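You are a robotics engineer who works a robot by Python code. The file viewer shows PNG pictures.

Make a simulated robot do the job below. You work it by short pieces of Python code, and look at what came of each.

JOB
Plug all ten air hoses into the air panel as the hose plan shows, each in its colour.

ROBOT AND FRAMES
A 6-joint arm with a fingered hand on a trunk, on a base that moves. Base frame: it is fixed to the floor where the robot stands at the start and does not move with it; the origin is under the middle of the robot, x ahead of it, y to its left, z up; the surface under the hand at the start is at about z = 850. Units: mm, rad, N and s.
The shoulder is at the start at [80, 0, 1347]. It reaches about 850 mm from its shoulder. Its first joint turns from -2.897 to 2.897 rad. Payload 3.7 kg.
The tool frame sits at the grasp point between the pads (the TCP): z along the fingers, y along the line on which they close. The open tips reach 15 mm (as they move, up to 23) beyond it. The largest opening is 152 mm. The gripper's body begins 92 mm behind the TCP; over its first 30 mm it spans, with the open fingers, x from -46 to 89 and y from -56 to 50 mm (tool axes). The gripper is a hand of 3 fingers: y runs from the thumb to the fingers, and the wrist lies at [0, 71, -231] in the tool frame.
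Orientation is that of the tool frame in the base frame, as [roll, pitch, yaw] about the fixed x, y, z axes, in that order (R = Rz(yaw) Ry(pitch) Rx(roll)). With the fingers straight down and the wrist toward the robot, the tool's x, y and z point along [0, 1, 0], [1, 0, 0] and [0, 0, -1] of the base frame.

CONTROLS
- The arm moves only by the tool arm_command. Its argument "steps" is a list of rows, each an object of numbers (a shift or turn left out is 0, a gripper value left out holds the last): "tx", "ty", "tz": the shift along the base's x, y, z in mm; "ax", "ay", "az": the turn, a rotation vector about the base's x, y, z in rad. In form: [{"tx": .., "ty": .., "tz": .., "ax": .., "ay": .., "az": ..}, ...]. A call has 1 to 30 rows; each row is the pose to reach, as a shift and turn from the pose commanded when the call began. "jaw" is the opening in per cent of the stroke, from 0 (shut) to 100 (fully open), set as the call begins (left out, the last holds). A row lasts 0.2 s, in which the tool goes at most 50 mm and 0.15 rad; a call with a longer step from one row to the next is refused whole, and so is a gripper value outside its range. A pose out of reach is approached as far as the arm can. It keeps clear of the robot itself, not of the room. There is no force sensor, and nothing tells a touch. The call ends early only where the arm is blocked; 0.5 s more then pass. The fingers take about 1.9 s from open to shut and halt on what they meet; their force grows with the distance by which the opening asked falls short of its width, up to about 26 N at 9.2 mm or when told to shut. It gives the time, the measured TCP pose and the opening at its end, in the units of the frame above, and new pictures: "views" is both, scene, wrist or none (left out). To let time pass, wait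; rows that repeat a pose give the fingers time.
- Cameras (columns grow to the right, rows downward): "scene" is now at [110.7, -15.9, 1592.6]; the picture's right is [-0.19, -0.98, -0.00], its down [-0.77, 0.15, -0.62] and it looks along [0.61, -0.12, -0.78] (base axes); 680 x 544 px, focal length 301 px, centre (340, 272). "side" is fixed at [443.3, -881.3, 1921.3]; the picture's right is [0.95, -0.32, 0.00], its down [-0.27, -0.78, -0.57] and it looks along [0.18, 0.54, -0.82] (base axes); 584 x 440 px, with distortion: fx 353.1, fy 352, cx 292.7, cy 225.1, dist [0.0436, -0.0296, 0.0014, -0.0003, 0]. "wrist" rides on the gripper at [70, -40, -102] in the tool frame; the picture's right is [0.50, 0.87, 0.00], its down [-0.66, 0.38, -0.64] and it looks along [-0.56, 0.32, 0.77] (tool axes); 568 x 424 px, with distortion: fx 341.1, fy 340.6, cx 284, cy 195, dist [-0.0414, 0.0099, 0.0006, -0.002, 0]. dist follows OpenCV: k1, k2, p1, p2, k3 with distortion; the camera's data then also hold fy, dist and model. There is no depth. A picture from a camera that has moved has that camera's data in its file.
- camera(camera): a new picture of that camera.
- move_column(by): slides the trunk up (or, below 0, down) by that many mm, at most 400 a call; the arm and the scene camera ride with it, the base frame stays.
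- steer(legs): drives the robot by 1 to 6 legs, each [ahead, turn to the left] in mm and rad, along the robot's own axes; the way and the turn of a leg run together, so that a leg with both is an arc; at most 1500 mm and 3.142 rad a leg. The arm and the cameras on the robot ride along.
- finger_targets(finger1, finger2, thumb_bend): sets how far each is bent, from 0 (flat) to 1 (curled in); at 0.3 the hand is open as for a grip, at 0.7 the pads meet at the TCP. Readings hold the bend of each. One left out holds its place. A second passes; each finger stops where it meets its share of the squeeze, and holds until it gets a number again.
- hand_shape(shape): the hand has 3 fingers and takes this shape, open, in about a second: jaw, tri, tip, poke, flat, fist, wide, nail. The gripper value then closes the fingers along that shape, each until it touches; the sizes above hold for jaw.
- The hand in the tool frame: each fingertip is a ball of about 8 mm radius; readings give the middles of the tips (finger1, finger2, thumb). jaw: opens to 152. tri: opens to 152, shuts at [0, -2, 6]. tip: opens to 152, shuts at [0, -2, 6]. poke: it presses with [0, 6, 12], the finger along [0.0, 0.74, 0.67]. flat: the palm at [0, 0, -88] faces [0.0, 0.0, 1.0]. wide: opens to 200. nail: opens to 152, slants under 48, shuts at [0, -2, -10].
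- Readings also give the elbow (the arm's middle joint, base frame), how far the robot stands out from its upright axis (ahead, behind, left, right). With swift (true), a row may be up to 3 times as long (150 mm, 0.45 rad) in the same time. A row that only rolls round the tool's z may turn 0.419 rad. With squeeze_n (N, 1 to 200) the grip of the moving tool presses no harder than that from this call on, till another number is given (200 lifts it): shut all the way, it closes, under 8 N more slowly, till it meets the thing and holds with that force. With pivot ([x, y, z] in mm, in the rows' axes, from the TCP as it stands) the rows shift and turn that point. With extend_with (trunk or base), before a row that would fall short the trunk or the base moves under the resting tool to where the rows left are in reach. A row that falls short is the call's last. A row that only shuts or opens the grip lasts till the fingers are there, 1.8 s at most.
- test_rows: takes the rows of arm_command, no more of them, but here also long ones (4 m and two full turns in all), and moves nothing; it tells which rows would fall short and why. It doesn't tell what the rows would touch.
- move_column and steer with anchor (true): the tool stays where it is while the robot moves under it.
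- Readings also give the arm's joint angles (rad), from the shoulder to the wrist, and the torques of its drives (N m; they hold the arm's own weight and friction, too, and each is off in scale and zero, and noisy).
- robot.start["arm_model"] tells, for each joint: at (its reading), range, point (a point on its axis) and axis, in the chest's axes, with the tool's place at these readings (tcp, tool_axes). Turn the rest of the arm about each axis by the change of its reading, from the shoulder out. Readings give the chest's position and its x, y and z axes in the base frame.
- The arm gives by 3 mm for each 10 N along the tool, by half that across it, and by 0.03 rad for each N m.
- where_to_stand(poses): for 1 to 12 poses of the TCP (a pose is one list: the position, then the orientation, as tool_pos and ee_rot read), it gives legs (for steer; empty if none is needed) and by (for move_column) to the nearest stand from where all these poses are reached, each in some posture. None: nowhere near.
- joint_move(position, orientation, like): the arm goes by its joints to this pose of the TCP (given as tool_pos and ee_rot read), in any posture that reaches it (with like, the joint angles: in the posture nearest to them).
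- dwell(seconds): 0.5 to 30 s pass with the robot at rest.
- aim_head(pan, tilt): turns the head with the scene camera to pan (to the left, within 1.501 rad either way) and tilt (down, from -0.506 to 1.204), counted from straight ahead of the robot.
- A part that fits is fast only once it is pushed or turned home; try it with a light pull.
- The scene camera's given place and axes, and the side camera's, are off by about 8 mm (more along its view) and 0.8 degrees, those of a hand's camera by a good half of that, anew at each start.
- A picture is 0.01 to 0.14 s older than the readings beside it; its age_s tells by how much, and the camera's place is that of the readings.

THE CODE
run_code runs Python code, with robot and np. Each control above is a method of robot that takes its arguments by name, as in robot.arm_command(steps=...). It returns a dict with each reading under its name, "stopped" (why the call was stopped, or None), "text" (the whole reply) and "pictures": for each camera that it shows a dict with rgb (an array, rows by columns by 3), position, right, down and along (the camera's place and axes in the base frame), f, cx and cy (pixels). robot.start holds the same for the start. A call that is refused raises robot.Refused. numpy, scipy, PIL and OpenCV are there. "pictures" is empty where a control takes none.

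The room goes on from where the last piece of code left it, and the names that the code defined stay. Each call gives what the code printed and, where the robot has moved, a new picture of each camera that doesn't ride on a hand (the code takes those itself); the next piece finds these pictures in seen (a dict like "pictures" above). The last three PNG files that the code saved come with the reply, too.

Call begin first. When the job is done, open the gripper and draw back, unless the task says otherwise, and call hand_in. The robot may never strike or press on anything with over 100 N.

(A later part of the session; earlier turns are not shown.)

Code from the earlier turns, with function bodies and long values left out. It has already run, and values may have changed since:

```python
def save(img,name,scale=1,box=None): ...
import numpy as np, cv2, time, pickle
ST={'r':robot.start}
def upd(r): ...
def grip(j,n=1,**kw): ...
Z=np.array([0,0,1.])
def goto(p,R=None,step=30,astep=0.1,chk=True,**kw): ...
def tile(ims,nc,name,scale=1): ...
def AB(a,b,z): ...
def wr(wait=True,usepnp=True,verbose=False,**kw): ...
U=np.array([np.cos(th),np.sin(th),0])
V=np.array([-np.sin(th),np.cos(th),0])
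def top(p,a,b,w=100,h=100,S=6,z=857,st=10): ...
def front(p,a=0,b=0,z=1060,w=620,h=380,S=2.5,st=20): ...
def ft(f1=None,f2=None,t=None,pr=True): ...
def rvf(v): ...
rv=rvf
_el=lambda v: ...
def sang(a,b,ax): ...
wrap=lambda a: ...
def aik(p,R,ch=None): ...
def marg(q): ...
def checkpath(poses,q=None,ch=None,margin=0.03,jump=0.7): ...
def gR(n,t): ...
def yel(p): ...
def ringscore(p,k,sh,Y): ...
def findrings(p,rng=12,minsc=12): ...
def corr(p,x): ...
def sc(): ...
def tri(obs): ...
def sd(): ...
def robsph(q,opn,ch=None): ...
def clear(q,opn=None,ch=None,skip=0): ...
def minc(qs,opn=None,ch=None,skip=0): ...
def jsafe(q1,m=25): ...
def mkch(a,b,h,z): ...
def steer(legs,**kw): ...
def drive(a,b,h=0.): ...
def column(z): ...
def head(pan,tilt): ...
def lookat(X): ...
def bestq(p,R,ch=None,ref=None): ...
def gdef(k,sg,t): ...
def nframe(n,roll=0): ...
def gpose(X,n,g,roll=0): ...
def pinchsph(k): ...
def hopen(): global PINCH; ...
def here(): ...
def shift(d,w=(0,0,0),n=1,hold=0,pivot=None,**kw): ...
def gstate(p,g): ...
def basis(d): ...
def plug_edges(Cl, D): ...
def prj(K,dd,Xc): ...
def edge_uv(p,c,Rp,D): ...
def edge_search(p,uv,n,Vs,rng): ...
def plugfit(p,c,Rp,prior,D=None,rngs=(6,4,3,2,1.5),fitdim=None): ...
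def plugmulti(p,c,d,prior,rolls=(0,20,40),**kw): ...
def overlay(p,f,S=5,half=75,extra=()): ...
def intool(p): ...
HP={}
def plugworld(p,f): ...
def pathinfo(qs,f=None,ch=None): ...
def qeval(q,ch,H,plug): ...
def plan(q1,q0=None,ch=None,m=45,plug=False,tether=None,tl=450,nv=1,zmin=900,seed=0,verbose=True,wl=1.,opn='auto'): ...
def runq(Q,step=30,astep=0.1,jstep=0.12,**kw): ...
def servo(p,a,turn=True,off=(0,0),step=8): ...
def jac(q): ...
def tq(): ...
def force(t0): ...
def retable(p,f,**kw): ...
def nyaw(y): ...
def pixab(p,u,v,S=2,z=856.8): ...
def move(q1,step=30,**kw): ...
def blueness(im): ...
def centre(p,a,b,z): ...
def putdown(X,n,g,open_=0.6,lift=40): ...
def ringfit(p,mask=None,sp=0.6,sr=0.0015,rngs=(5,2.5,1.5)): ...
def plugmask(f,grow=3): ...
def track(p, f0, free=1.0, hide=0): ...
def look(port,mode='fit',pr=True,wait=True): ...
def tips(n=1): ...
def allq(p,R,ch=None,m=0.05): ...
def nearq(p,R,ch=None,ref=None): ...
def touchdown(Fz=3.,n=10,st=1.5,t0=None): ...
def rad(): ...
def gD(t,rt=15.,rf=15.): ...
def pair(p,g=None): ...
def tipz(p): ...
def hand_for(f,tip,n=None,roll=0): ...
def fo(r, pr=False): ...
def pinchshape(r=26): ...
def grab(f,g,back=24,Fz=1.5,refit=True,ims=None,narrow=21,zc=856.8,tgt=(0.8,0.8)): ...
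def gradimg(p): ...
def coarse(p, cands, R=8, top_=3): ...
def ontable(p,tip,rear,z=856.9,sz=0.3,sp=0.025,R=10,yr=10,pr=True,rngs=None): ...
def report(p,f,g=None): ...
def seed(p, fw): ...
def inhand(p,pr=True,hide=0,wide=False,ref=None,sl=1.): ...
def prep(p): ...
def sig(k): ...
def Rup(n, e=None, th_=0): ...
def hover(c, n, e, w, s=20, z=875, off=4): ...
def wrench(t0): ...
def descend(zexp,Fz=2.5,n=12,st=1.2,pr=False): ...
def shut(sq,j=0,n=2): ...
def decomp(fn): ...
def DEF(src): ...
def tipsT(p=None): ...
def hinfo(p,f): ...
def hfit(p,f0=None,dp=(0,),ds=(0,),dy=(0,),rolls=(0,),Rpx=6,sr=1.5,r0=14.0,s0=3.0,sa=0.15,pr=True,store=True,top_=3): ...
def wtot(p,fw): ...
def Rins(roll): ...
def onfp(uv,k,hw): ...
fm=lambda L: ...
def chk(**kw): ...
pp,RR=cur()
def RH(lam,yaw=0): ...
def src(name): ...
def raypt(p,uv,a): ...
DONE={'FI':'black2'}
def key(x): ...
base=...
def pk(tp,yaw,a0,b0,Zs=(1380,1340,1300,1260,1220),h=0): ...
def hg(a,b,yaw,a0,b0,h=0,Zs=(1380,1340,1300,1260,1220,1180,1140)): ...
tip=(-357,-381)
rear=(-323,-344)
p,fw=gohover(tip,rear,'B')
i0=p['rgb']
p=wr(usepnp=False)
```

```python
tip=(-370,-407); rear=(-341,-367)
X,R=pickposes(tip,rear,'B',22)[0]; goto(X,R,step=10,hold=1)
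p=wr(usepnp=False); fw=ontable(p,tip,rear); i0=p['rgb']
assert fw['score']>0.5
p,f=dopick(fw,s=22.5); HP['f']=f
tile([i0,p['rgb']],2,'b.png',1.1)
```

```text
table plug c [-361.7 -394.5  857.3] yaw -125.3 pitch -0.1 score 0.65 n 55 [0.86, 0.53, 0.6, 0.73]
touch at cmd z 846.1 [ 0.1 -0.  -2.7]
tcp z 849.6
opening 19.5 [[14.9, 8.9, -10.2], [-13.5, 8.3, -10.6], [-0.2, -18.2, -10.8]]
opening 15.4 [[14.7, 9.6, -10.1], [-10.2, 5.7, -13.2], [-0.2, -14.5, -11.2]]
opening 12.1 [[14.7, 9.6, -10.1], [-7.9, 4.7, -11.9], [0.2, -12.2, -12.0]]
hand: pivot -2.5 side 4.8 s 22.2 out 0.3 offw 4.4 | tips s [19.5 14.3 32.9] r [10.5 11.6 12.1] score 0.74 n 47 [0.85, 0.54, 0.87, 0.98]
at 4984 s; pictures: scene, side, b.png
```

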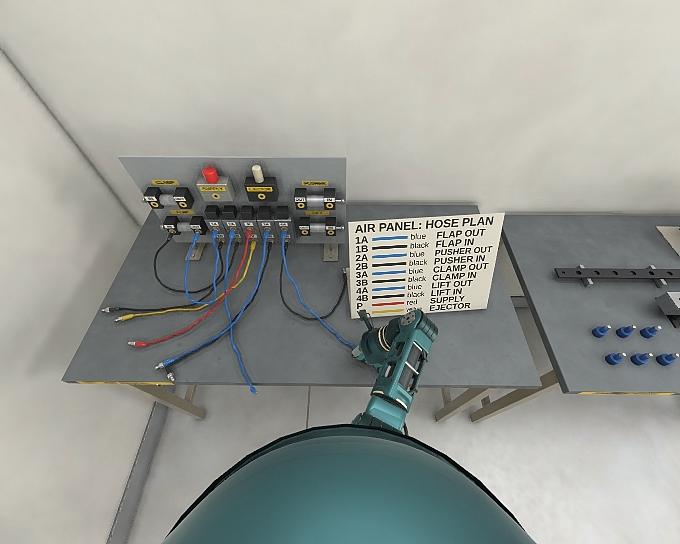

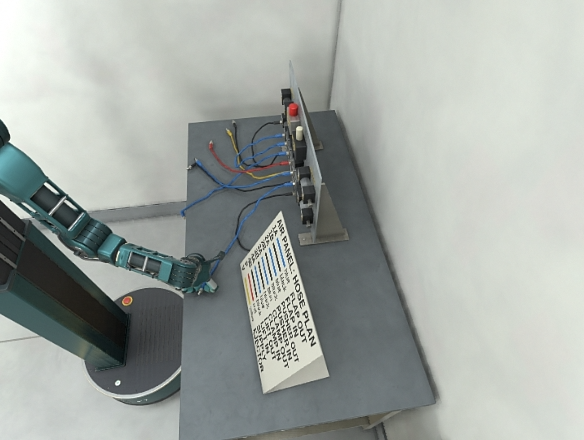

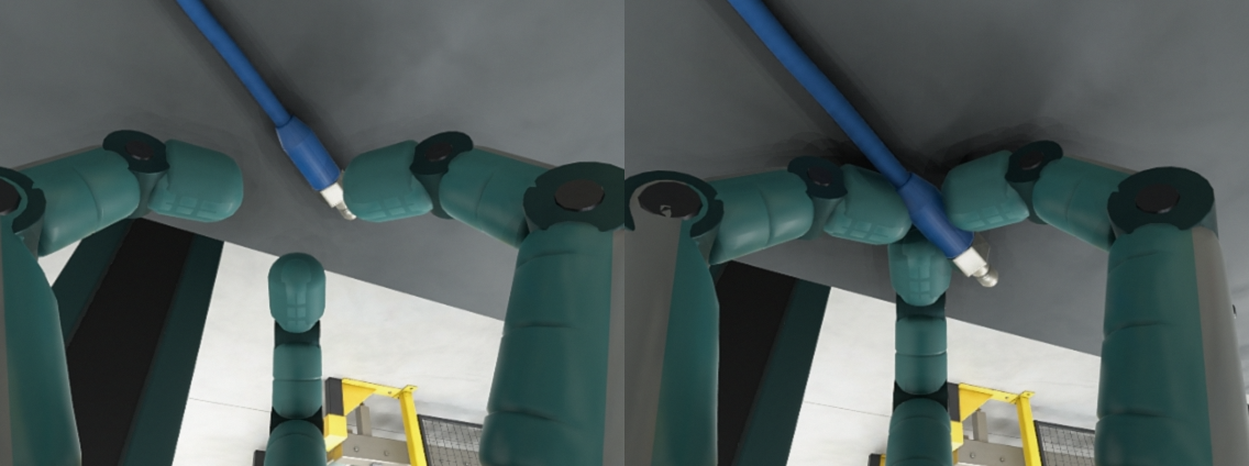

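```python
p,f=regrip(4.5)
T=tipsT(p); print('pinch s %.1f'%np.mean([(f['c']-T[k])@f['d'] for k in (0,1)]))
save(p['rgb'],'b.png',1.1)
```

```text
touch at cmd z 846.1 [ 0.5  0.3 -5.3]
opening 19.1 [[14.8, 9.6, -11.4], [-13.6, 7.6, -11.0], [0.2, -15.3, -11.7]]
opening 13.9 [[15.1, 8.7, -10.6], [-9.8, 5.3, -11.5], [0.2, -16.0, -11.4]]
opening 10.2 [[15.4, 9.2, -10.0], [-8.3, 5.0, -12.1], [0.1, -12.0, -11.0]]
hand: pivot -4.9 side 4.0 s 23.7 out 0.0 offw 4.1 | tips s [21.9 15.1 34.1] r [11.4 11.8 11.8] score 0.72 n 47 [0.84, 0.55, 0.79, 0.99]
pinch s 18.5
at 4997 s; pictures: scene, side, b.png
```

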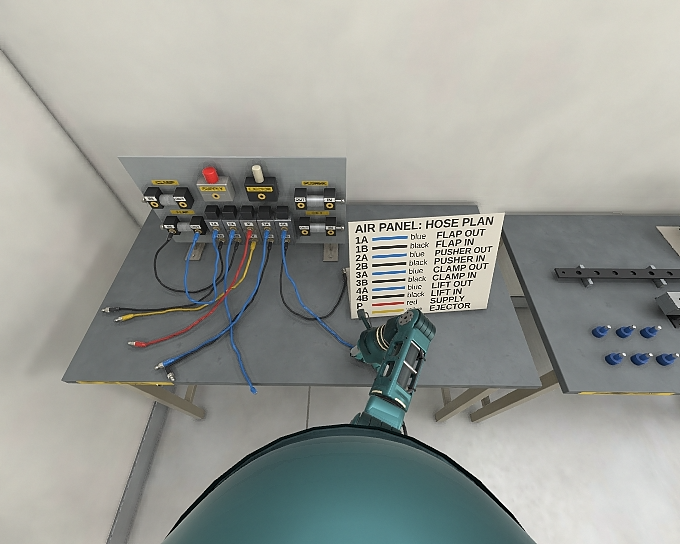

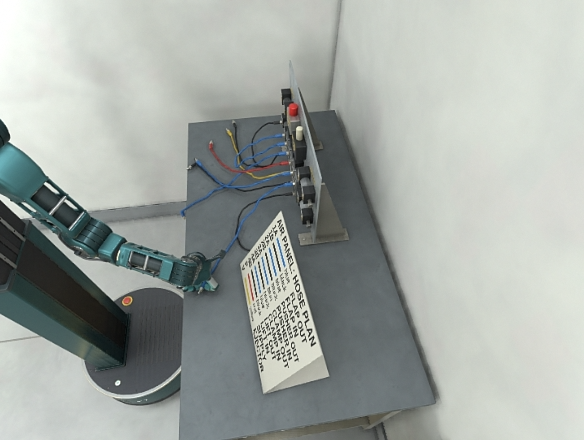

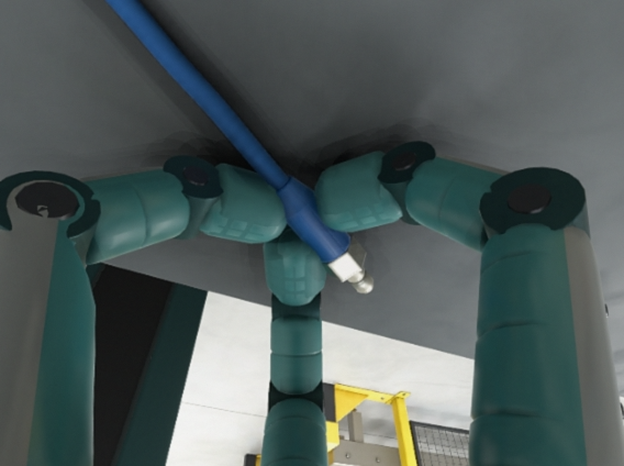

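```python
p,f=regrip(3.5)
T=tipsT(p); print('pinch s %.1f'%np.mean([(f['c']-T[k])@f['d'] for k in (0,1)]))
save(p['rgb'],'b.png',1.1)
nomclr('LO',list(DONE),rolls=(-25,-12,0,12,25,39))
for a0 in (-680,-650,-620,-590):
    print(a0,[insmarg('LO',ro,mkch(a0,-288,0,1467)) for ro in (-25,-12,0,12,25,39)])
```

```text
touch at cmd z 844.9 [ 0.3  0.3 -4.8]
opening 15.7 [[14.9, 8.6, -10.8], [-13.0, 8.0, -10.8], [0.1, -13.8, -11.4]]
opening 11.3 [[14.7, 7.2, -9.6], [-9.8, 6.6, -12.4], [-0.2, -11.3, -12.0]]
opening 9.2 [[14.4, 8.9, -10.1], [-7.9, 5.9, -12.0], [0.0, -8.7, -12.4]]
hand: pivot 0.3 side 4.9 s 28.0 out -0.3 offw 4.7 | tips s [26.9 20.2 36.8] r [ 9.5 12.1 11.2] score 0.68 n 47 [0.84, 0.49, 0.75, 1.0]
pinch s 23.6
LO ['-25: -3(4A f0.2)/-12', '-12: -10(4A f0.2)/-4', '0: -7(4A f0.2)/6', '12: 3(4A f0.1)/14', '25: 9(4A f0.1)/21', '39: 12(4A f0.1)/22']
-680 [0.25, 0.24, 0.25, 0.29, 0.34, 0.39]
-650 [0.16, 0.16, 0.18, 0.22, 0.28, 0.34]
-620 [0.08, 0.09, 0.12, 0.17, 0.23, 0.29]
-590 [-1, 0.04, 0.08, 0.13, 0.19, 0.26]
at 5011 s; pictures: scene, side, b.png
```

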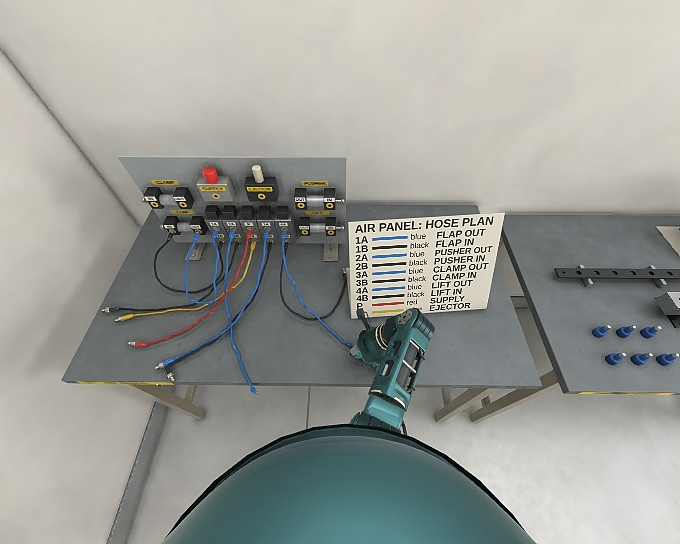

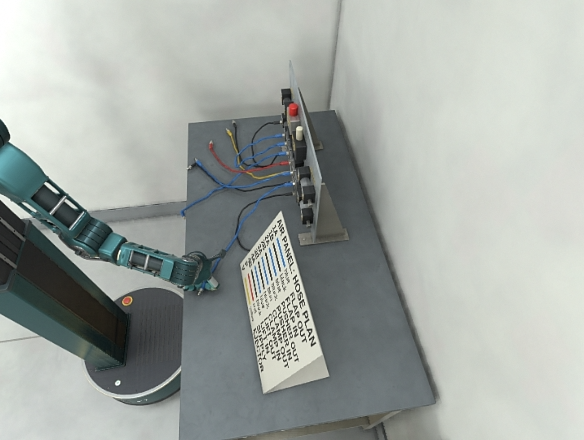

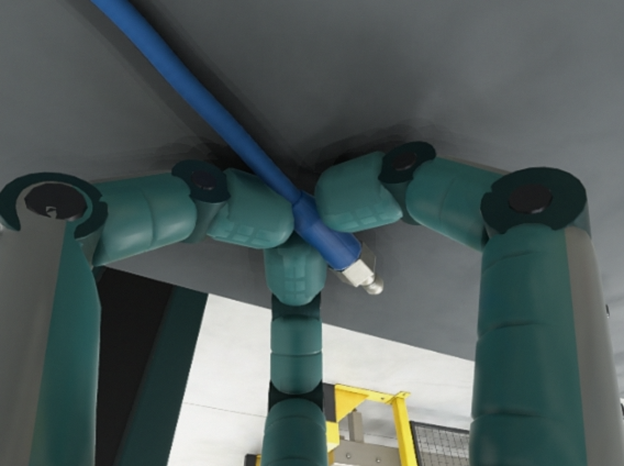

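```python
shift(12*U+10*V+22*Z,n=4)
Rp=rv(U*np.radians(12))@RH(48,0)
def dv(yaw,pit=0): return (np.cos(np.radians(yaw))*np.cos(np.radians(pit)),np.sin(np.radians(yaw))*np.cos(np.radians(pit)),np.sin(np.radians(pit)))
w=[((-320,-335,940),dv(-115,10)),((-270,-270,1010),dv(-85,30)),((-200,-215,1030),dv(-60,40))]
pp(w,dev=(0,15),step=13)
toa(-680,True)
jcarry(AB(-120,-180,1020),Rp,zmin=990)
p,f=hchk(); save(p['rgb'],'b.png',1.2); zoomside()
```

```text
[-320. -335.  940.] dev 0 q [ 0.19  0.09  1.8   0.45 -1.8   1.44] qm 0.21 z-axis [ 0.17 -0.27 -0.95]
[-270. -270. 1010.] dev 15 q [-0.15  0.05  2.01  0.15 -1.73  1.24] qm 0.28 z-axis [ 0.56 -0.39 -0.73]
[-200. -215. 1030.] dev 15 q [-0.24  0.24  1.82  0.09 -1.79  0.87] qm 0.22 z-axis [ 0.7  -0.25 -0.67]
clr (np.float64(47.02287876171545), 'table')
track [(-201, -214, 1029), (-182, -207, 1026), (-164, -199, 1023), (-148, -192, 1021), (-133, -186, 1020), (-120, -180, 1019)] clr 68 card qm 0.15 self 131
hand: pivot -0.8 side 5.1 s 29.5 out 0.2 offw 4.8 | tips s [27.7 23.1 37.6] r [ 9.4 12.8 11.2] score 0.55 n 54 [0.4, 0.51, 0.82, 0.97]
at 5028 s; pictures: scene, side, b.png, z.png
```

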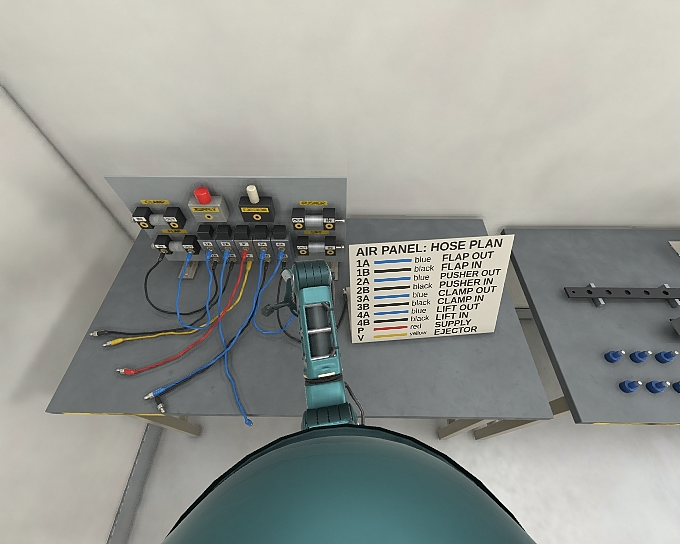

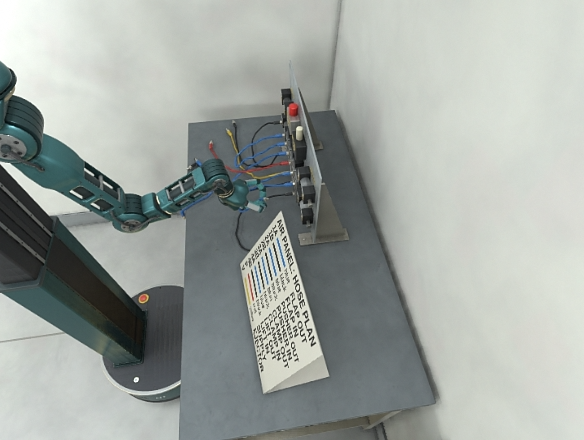

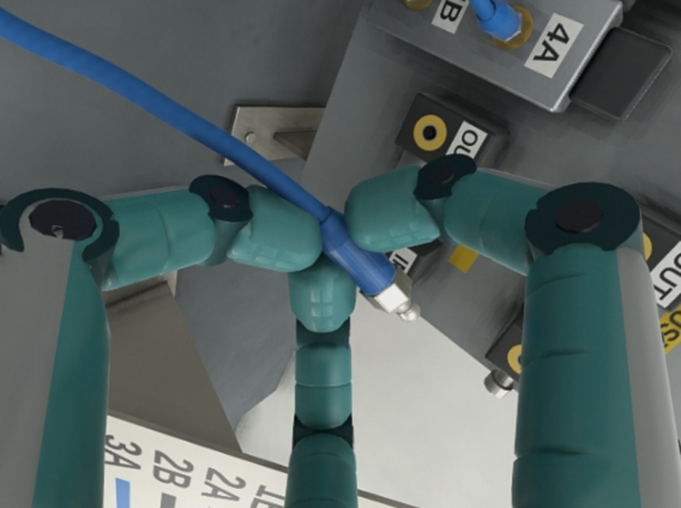

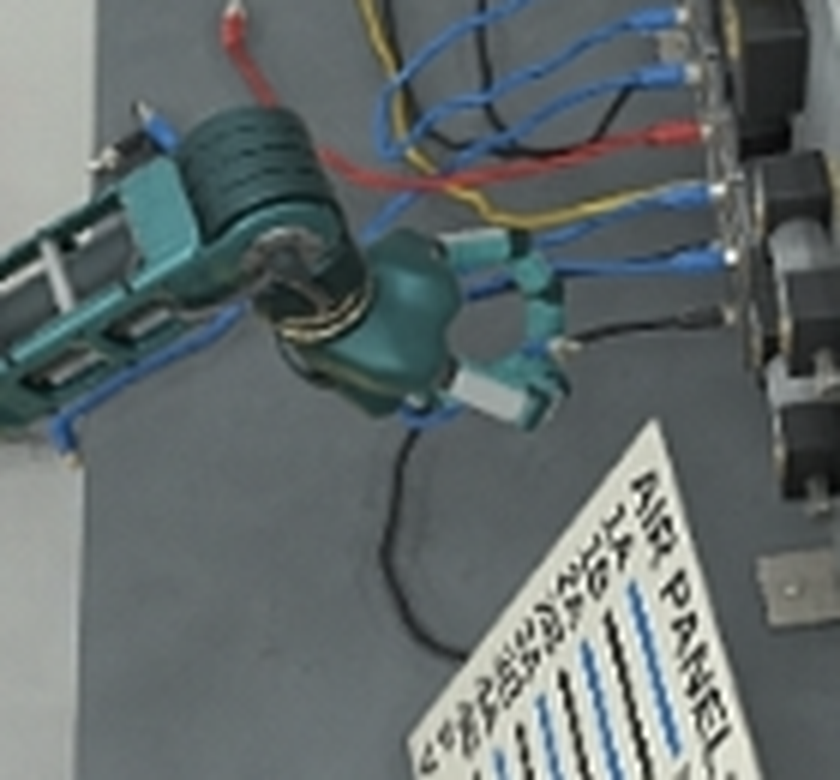

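```python
goto(AB(-110,-195,1025),rv(U*np.radians(-5))@RH(50,0),step=10,astep=0.05,hold=1)
p,f=hchk(); i0=p['rgb']
p,f=topinch(t=0.42); HP['f']=f
tile([i0,p['rgb']],2,'b.png',1.1)
```

```text
hand: pivot -1.6 side 5.8 s 32.4 out 2.7 offw 2.7 | tips s [31.  25.7 40.6] r [11.5 11.1 10.3] score 0.58 n 54 [0.43, 0.57, 0.81, 0.72]
opening 7.7 [[15.0, 8.7, -8.4], [-7.1, 4.4, -12.3], [-0.2, -7.6, -12.0]]
{'thumb_bend': 0.42} bend [0.71, 0.75, 0.38] tips [[15.0, 9.4, -7.9], [-7.8, 4.6, -11.4], [-0.5, -53.2, 2.7]] open 49.3
pinch: phi 1.1 side -6.0 s 24.9 out -0.1 ox 0.1 gap 23.6 score 0.62
at 5033 s; pictures: scene, side, b.png
```

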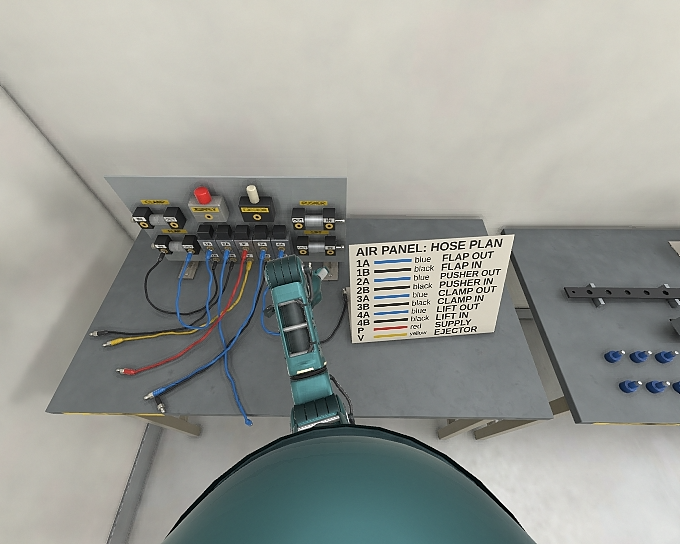

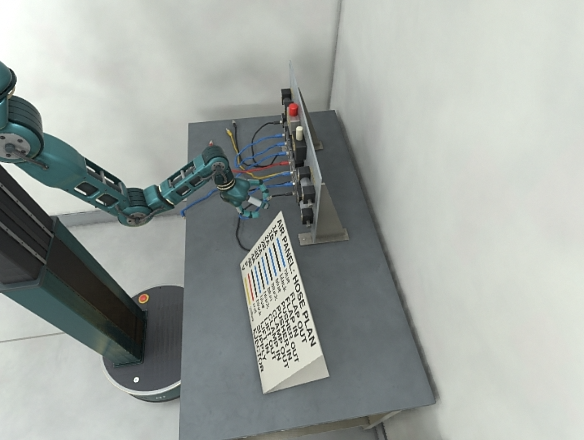

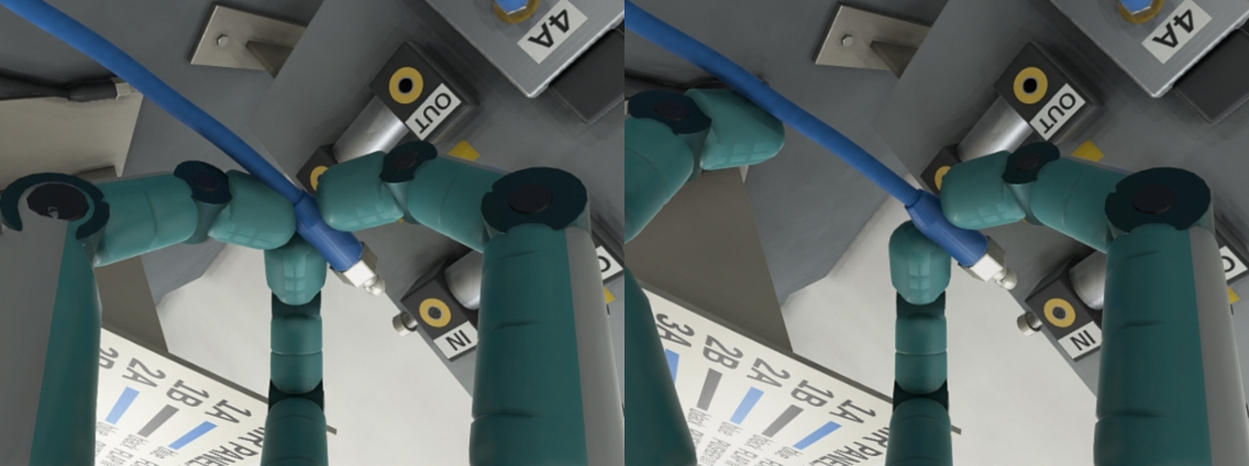

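```python
ft(t=0.27,pr=False)
ok=insert('LO',25,pinch=False); print(ok)
```

```text
pinch: phi 1.2 side -6.1 s 24.8 out -0.3 ox 0.2 gap 23.6 score 0.60
ent yaw 1.0 handa -3.5 plugs (np.float64(8.1), '4A', 'f0.1') qm 0.27 {'card': 18}
fin yaw -2.0 handa -11.0 plugs (np.float64(22.3), '4A', 'f0.1') qm 0.47 {}
  ball [-10.6   2.9   1.2] yaw -18.7 pitch 33.5 phi 2.3 score 0.76 rings 99
  ball [-5.2 -0.  -0.7] yaw -18.5 pitch 33.2 phi 2.8 score 0.73 rings 98
  ball [-5. -0. -0.] yaw -18.5 pitch 33.2 phi 2.8 score 0.74 rings 92
  feed [-2.  -0.1 -0.1] F [ 0.4  0.2 -0.4] phi 2.8 sd -4.2
  feed [-0.5 -0.3  0.1] F [ 0.7 -0.   0.5] phi 3.1 sd -4.9
  feed [-0.7 -0.3  0.2] F [ 1.6 -0.6  1.2] phi 2.2 sd -5.0
  feed [-0.5 -0.4  0.2] F [ 3.3 -1.5  2.3] phi 0.7 sd -4.9
in True
  arc [-25.7  10.2 -19.3] |33.7| th 44 F [ 3.3 -2.3  3.3] Fa 5.2 Fp 0.8 gap 23.6
  arc [-27.1   9.9 -17.7] |33.8| th 41 F [ 3.  -1.7  3.5] Fa 4.8 Fp 1.0 gap 23.6
  arc [-28.4   8.6 -15.9] |33.7| th 37 F [ 3.7 -2.2  4.2] Fa 5.8 Fp 1.6 gap 23.6
  arc [-29.8   7.4 -14.1] |33.8| th 32 F [ 2.5 -1.9  4.1] Fa 4.5 Fp 2.5 gap 23.6
  arc [-30.8   6.1 -12.4] |33.7| th 29 F [ 3.3 -2.   4.5] Fa 5.3 Fp 2.8 gap 23.6
  arc [-31.3   4.7 -10. ] |33.2| th 24 F [ 4.3 -1.4  3.9] Fa 5.6 Fp 2.0 gap 23.6
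  arc [-31.9   3.8  -7.9] |33.1| th 20 F [ 4.3 -1.4  3.6] Fa 5.4 Fp 2.2 gap 23.6
  arc [-32.9   2.3  -5.9] |33.5| th 16 F [ 3.2 -1.3  3.2] Fa 4.0 Fp 2.5 gap 23.6
  arc [-30.9   0.4  -3.2] |31.0| th 11 F [ 4.2 -1.1  3.3] Fa 4.8 Fp 2.6 gap 23.6
  arc [-30.5  -0.8  -2. ] |30.6| th 9 F [ 4.7 -1.7  3.6] Fa 5.2 Fp 3.2 gap 23.6
pinch [-29.9  -0.2  -3.3] dep 7.6 F [ 5.5 -1.2  2.7] gap 23.6
True
at 5065 s; pictures: scene, side, a.png, c.png, d.png
```

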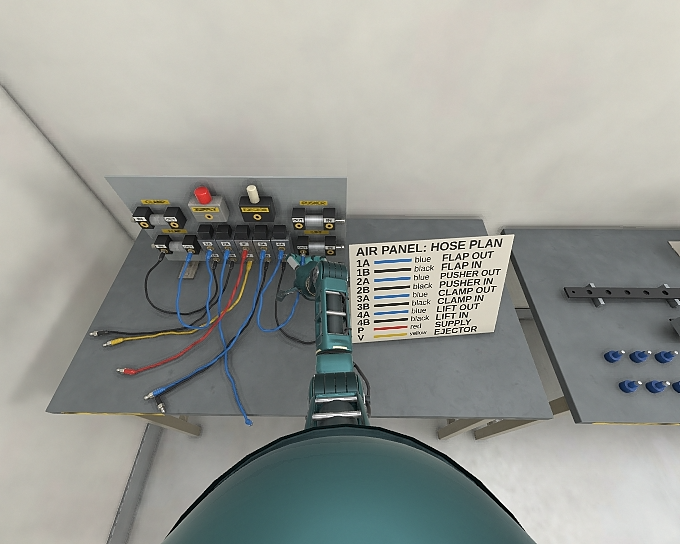

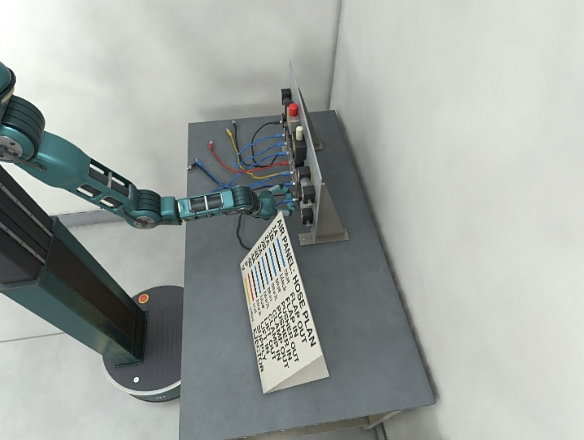

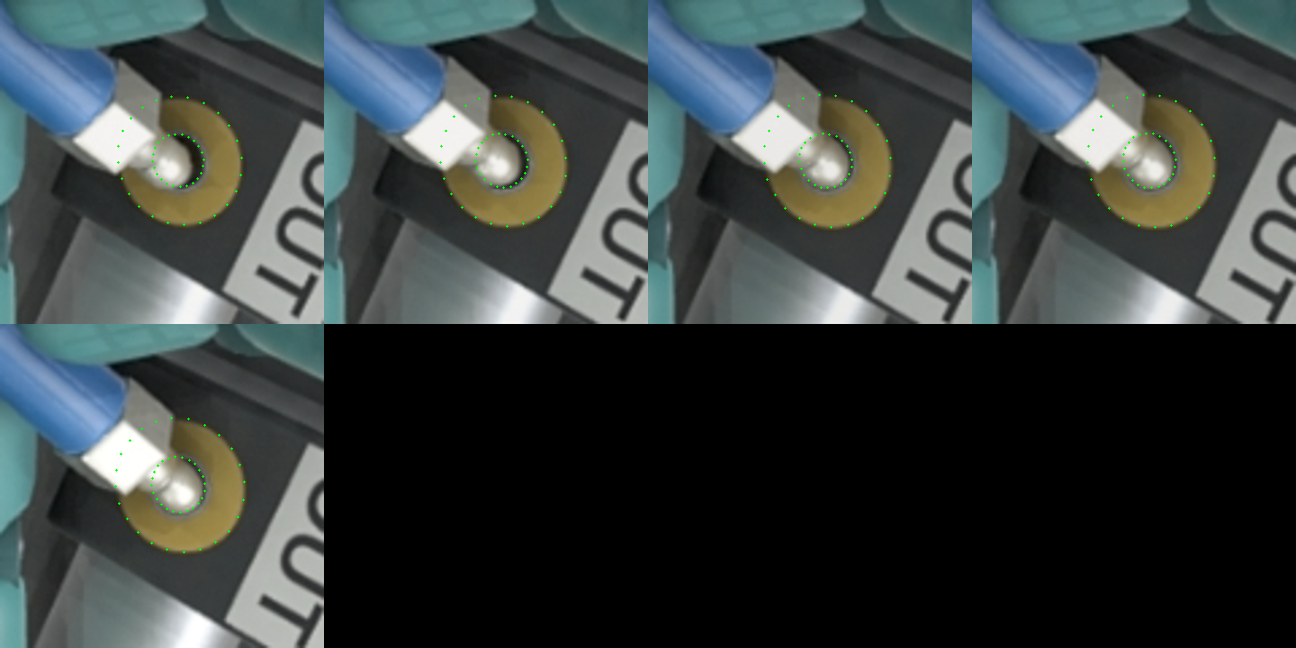

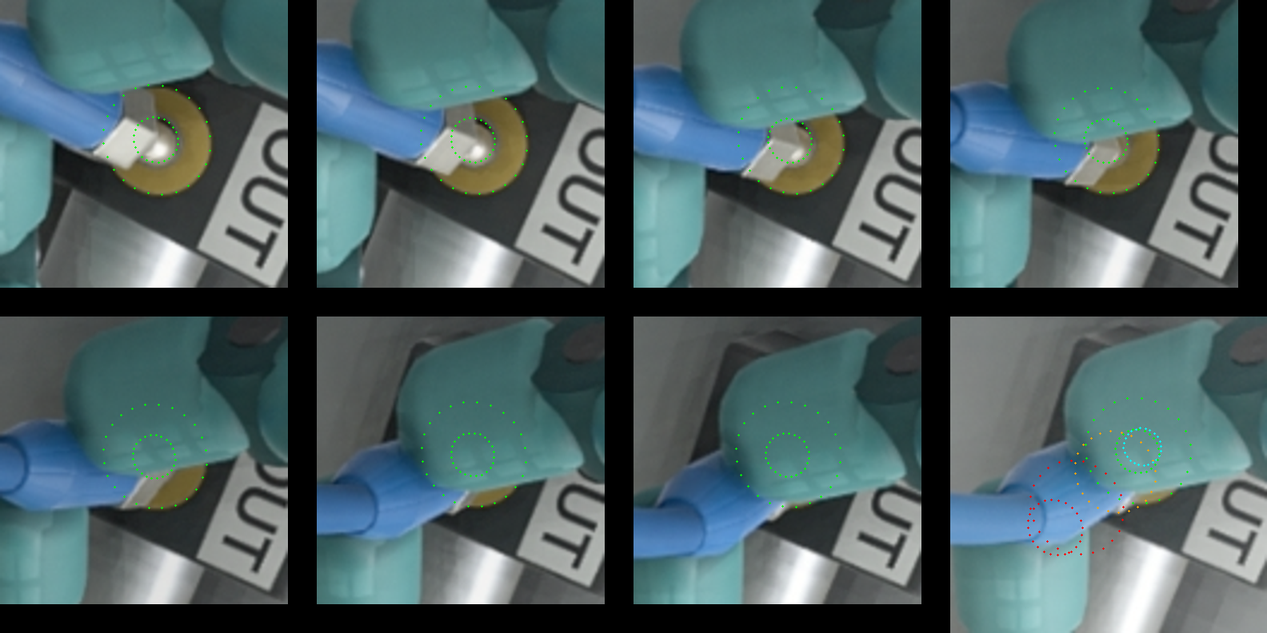

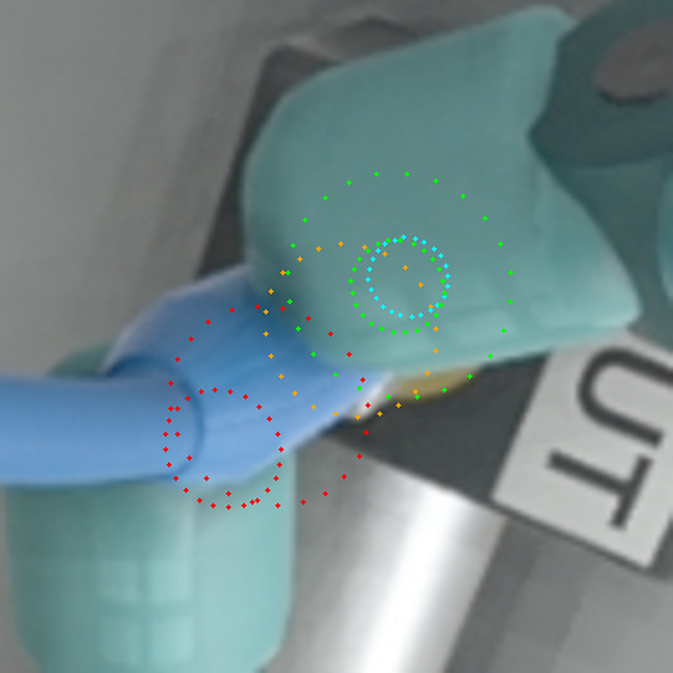

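```python
finish((-0.3,0.5))
```

```text
pinch [-29.9  -0.2  -3.3] dep 7.6 F [ 5.7 -1.1  2.4] gap 23.6
pinch [-29.5  -0.3  -0.9] dep 8.0 F [ 6.2 -0.3  3.6] gap 23.6
pinch [-27.1  -0.2   1.4] dep 10.4 F [ 6.3 -0.2  2.8] gap 24.6
pinch [-26.1  -0.1   0.9] dep 11.4 F [ 8.7 -0.4  2.1] gap 24.6
pinch [-25.2  -0.2  -0.1] dep 12.3 F [10.6 -0.2  2. ] gap 25.5
pinch [-23.9   0.5   0.4] dep 13.6 F [11.8 -0.4  2.8] gap 24.5
pinch [-23.2   0.3   0.2] dep 14.3 F [14.4 -1.6  2.9] gap 24.5
pinch [-23.2   0.1   0.2] dep 14.3 F [16.4 -2.1  2.9] gap 24.5
pinch [-22.3   0.4  -0. ] dep 15.2 F [17.9 -2.3  3.4] gap 24.5
pinch [-18.8   0.1  -0.2] dep 18.7 F [16.2 -2.9  4.1] gap 24.5
  click
pinch [-18.6   0.1  -0.3] dep 18.9 F [19.1 -3.6  5.9] gap 24.5
handa -2.8
click 8
LO depth 6.8 yaw -4.6 pitch -4.6 score 0.54 n 58
at 5083 s; pictures: scene, side, b.png, a.png
```

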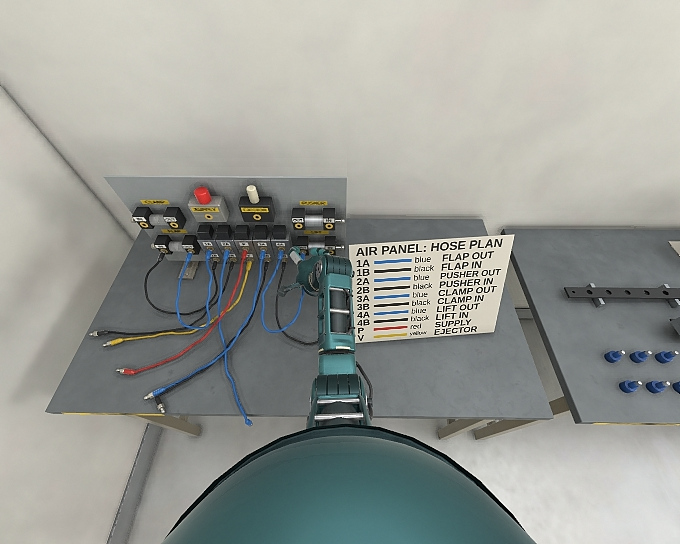

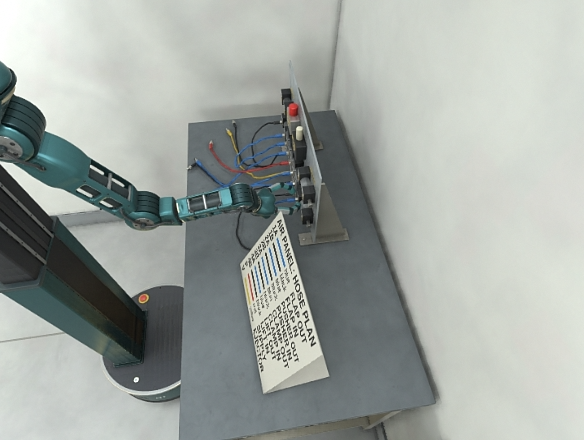

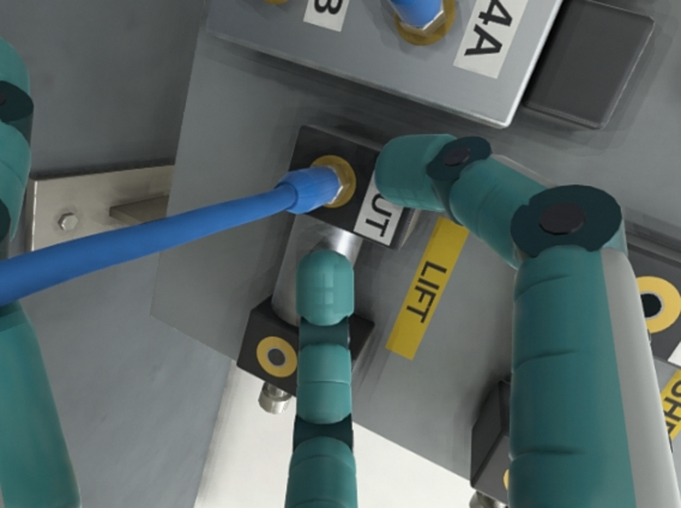

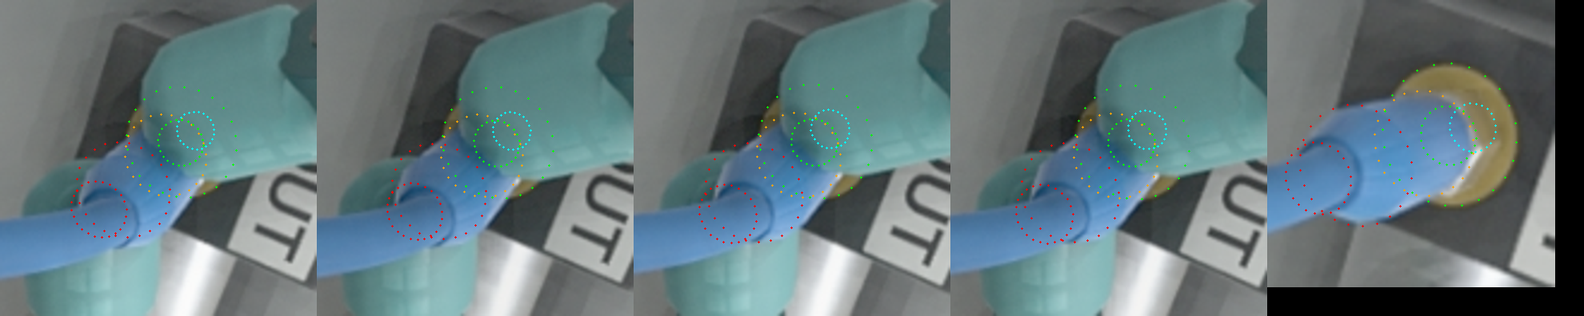

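```python
DONE['LO']=1
DEF('''
def rollout(ro=-40,dv=-8,t=0.2,up=(25,30,40)):
    ims=[]; ft(t=t,pr=False); X,R=cur(); R1=rv(U*np.radians(ro))@R
    ps=[(X-20*U,R),(X-28*U+dv*V+6*Z,R1)]
    r=via(ps,go=False); print(r[0],minc(r[1],40)); assert r[0]
    via(ps,step=8,astep=0.06); ims.append(wr(usepnp=False)['rgb'])
    for d in up:
        shift(d*Z-6*U,n=4,hold=1); ims.append(wr(usepnp=False)['rgb'])
    tile(ims,4 if len(ims)>3 else 3,'a.png',0.7); zoomside()
''')
rollout(ro=-40,up=(25,))
```

```text
True (np.float64(9.130549283831776), 'panel')
at 5089 s; pictures: scene, side, a.png, z.png
```

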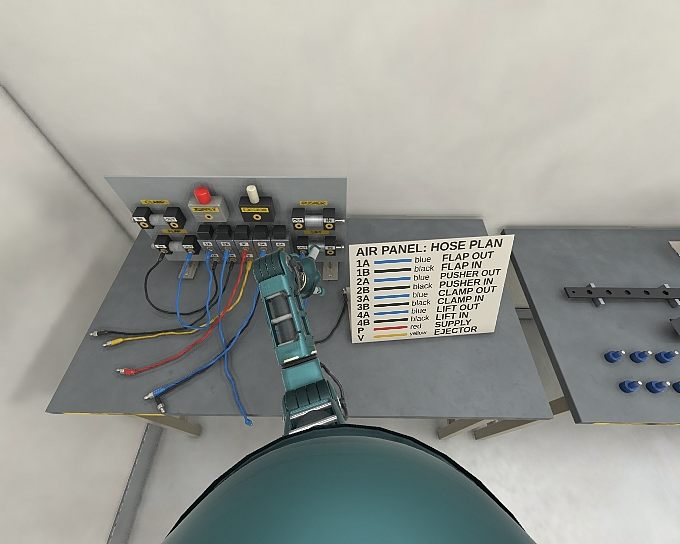

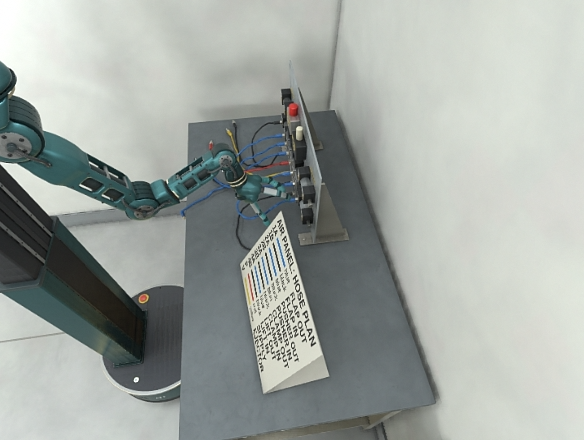

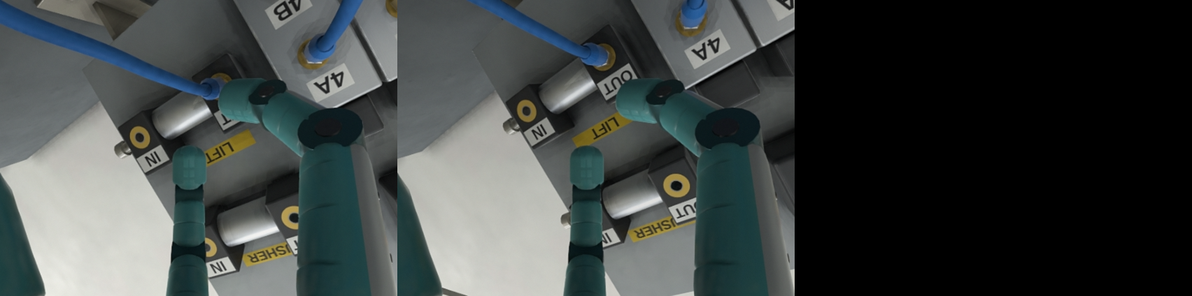

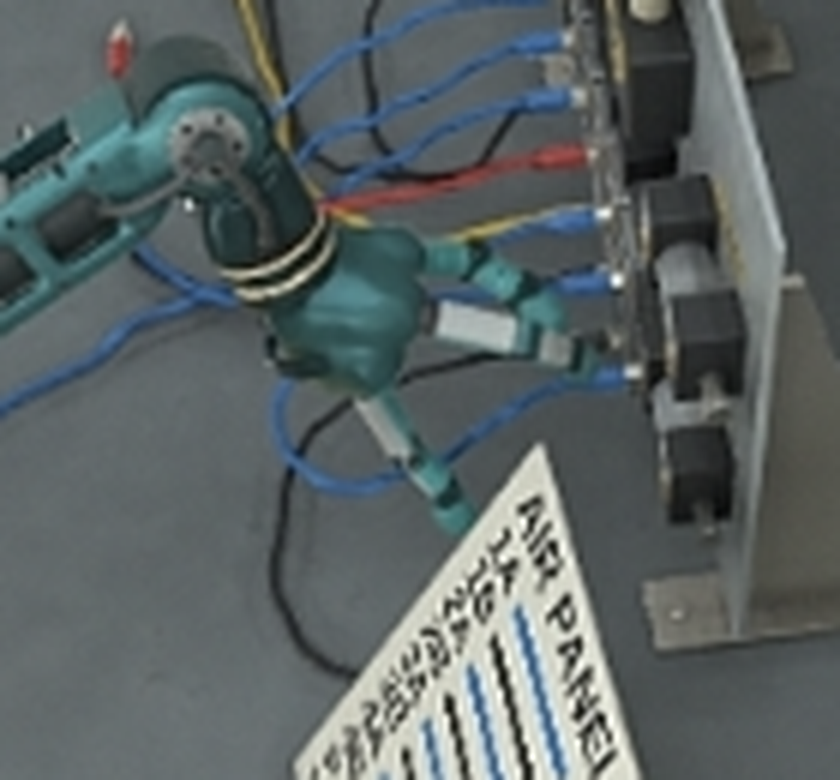

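```python
shift(45*Z-15*U,n=4,hold=1); shape('nail',24)
shift(25*Z-25*U,n=3,hold=1)
p=steeplook('LO',['LO','4A'],offs=[(-90,-60,160),(-90,60,160),(-100,0,180),(-100,100,160)])
```

```text
(np.float64(0.2806179515024359), array([-0.359,  0.251,  1.661, -0.65 , -0.72 , -2.457]), (-90, -60, 160), 60, 0.35, 30, array([ -58., -152., 1054.]))
plan ok True min clr 24 len 92 zmax 1098
at 5102 s; pictures: scene, side, a.png, b.png
```

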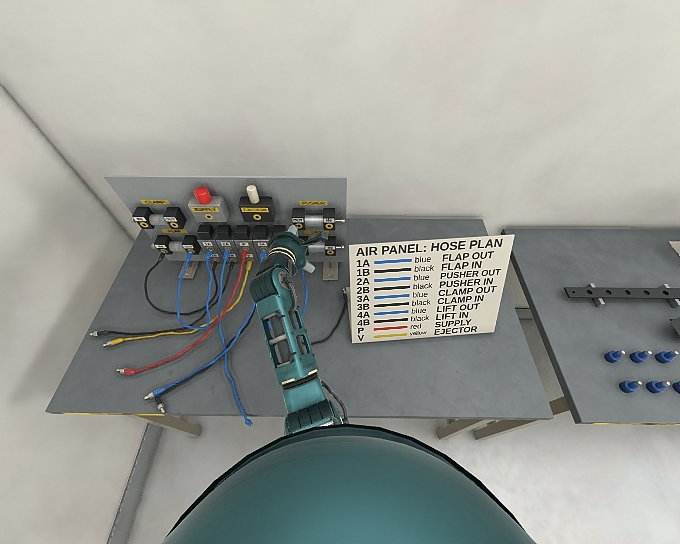

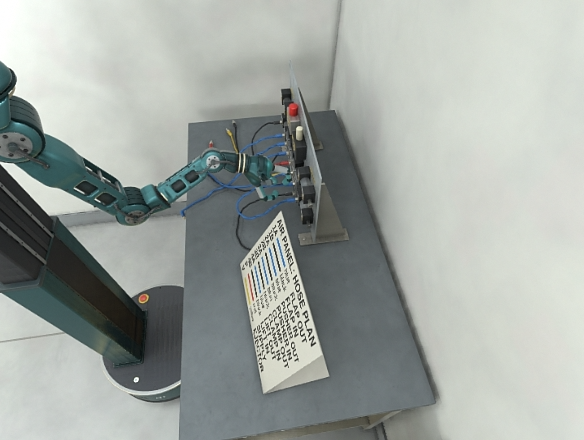

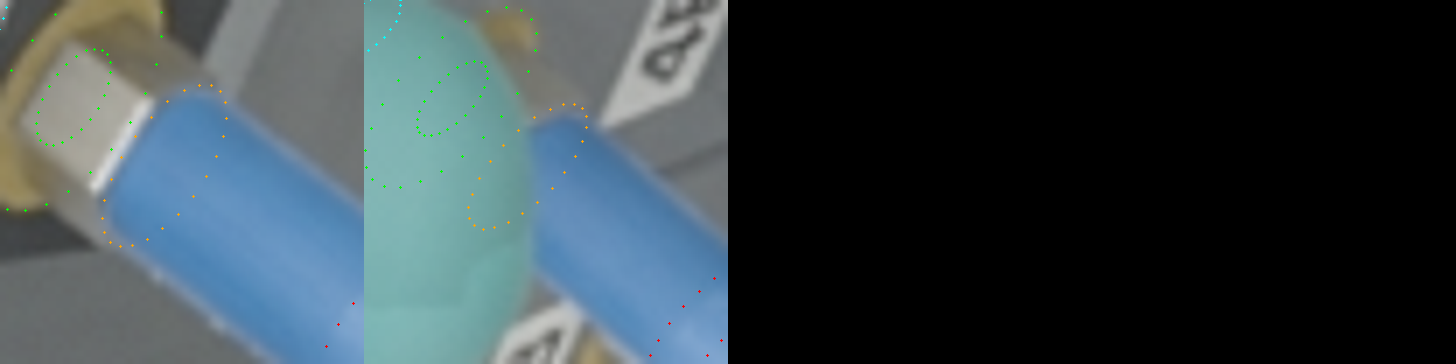

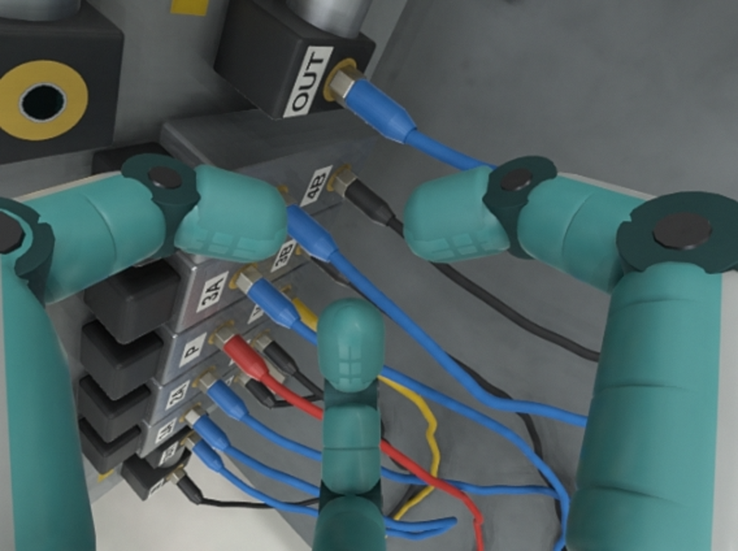

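```python
shift(-60*U+40*Z,n=4)
toa(-740,False)
park(b=-560,a=-380,z=1080)
survey(b=-190,w=460,a=-200,h=420,S=2.2)
```

```text
plan ok True min clr 61 len 411 zmax 1094
at 5119 s; pictures: scene, side, s.png
```

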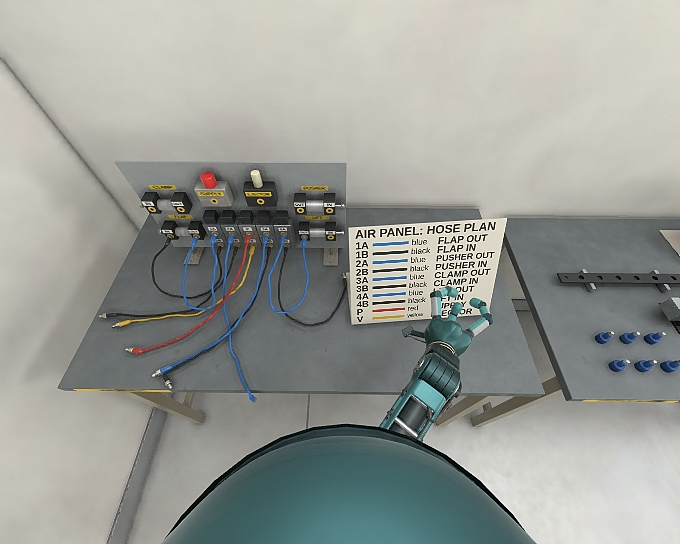

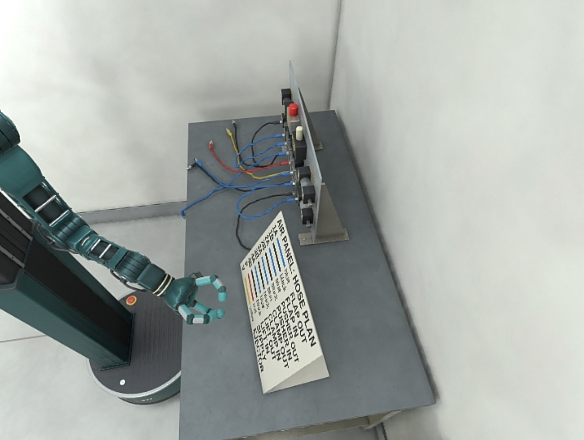

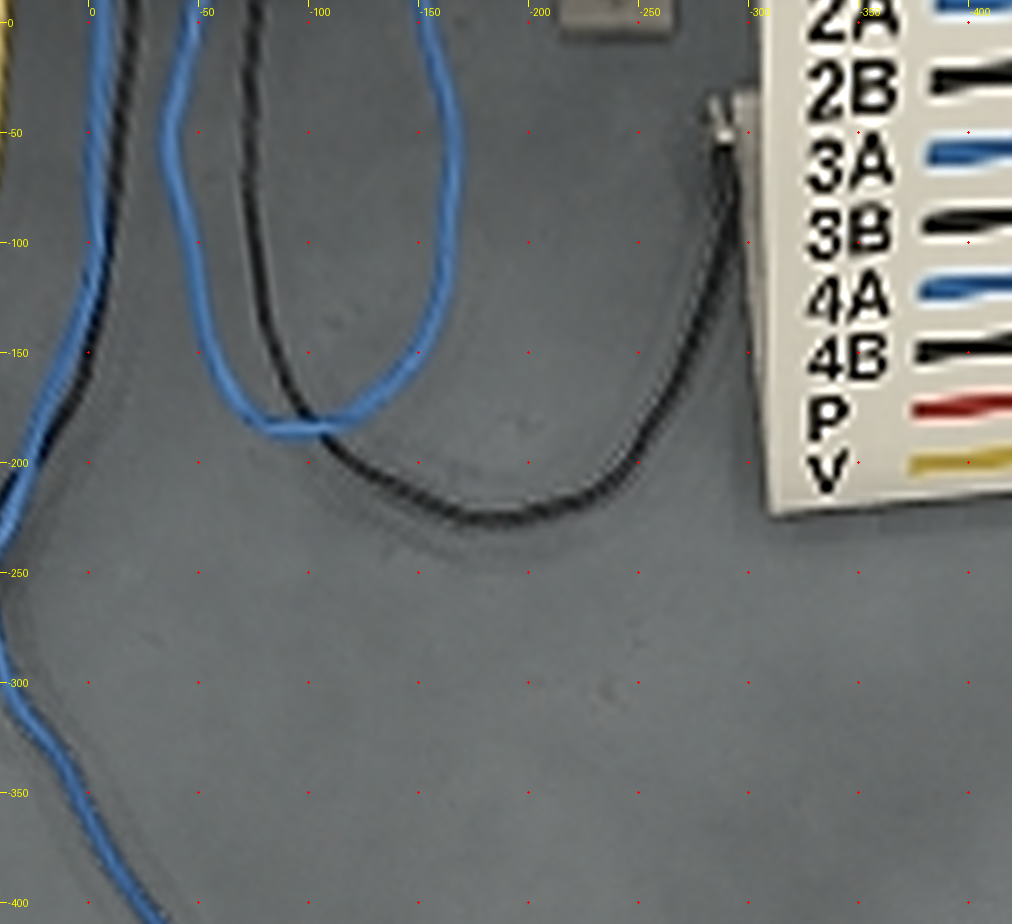

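```python
pts=[(-208,-238,-45),(-215,-235,-45,872),(-275,-205,-60,875),(-298,-205,-95,872),(-292,-215,-120,856)]
o=hosestand(pts,As=(-780,-740,-700,-660),Zs=(1467,1420))
```

```text
[(-7, -700, -286, 1467, 1, -1), (-5, -740, -286, 1420, 1, -1), (-4, -660, -286, 1467, 1, -1), (0, -700, -286, 1420, 1, -1), (40, -740, -286, 1467, 1, 1), (46, -700, -286, 1467, 1, 1), (48, -660, -286, 1467, 1, 1), (62, -780, -286, 1420, 1, 1)]
at 5119 s; pictures: none, as the robot has not moved
```

```python
toa(-700,False)
p=hoseat(-208,-238,-45,1,-1); save(p['rgb'],'b.png',1.0)
print({k:round(v) for k,v in clear(bestq(*hoseposes(-208,-238,-45,1,-1)[1]),24).items() if v<60})
```

```text
plan ok True min clr 40 len 399 zmax 1075 
{'table': -18, 'card': 28}
at 5134 s; pictures: scene, side, a.png, b.png
```

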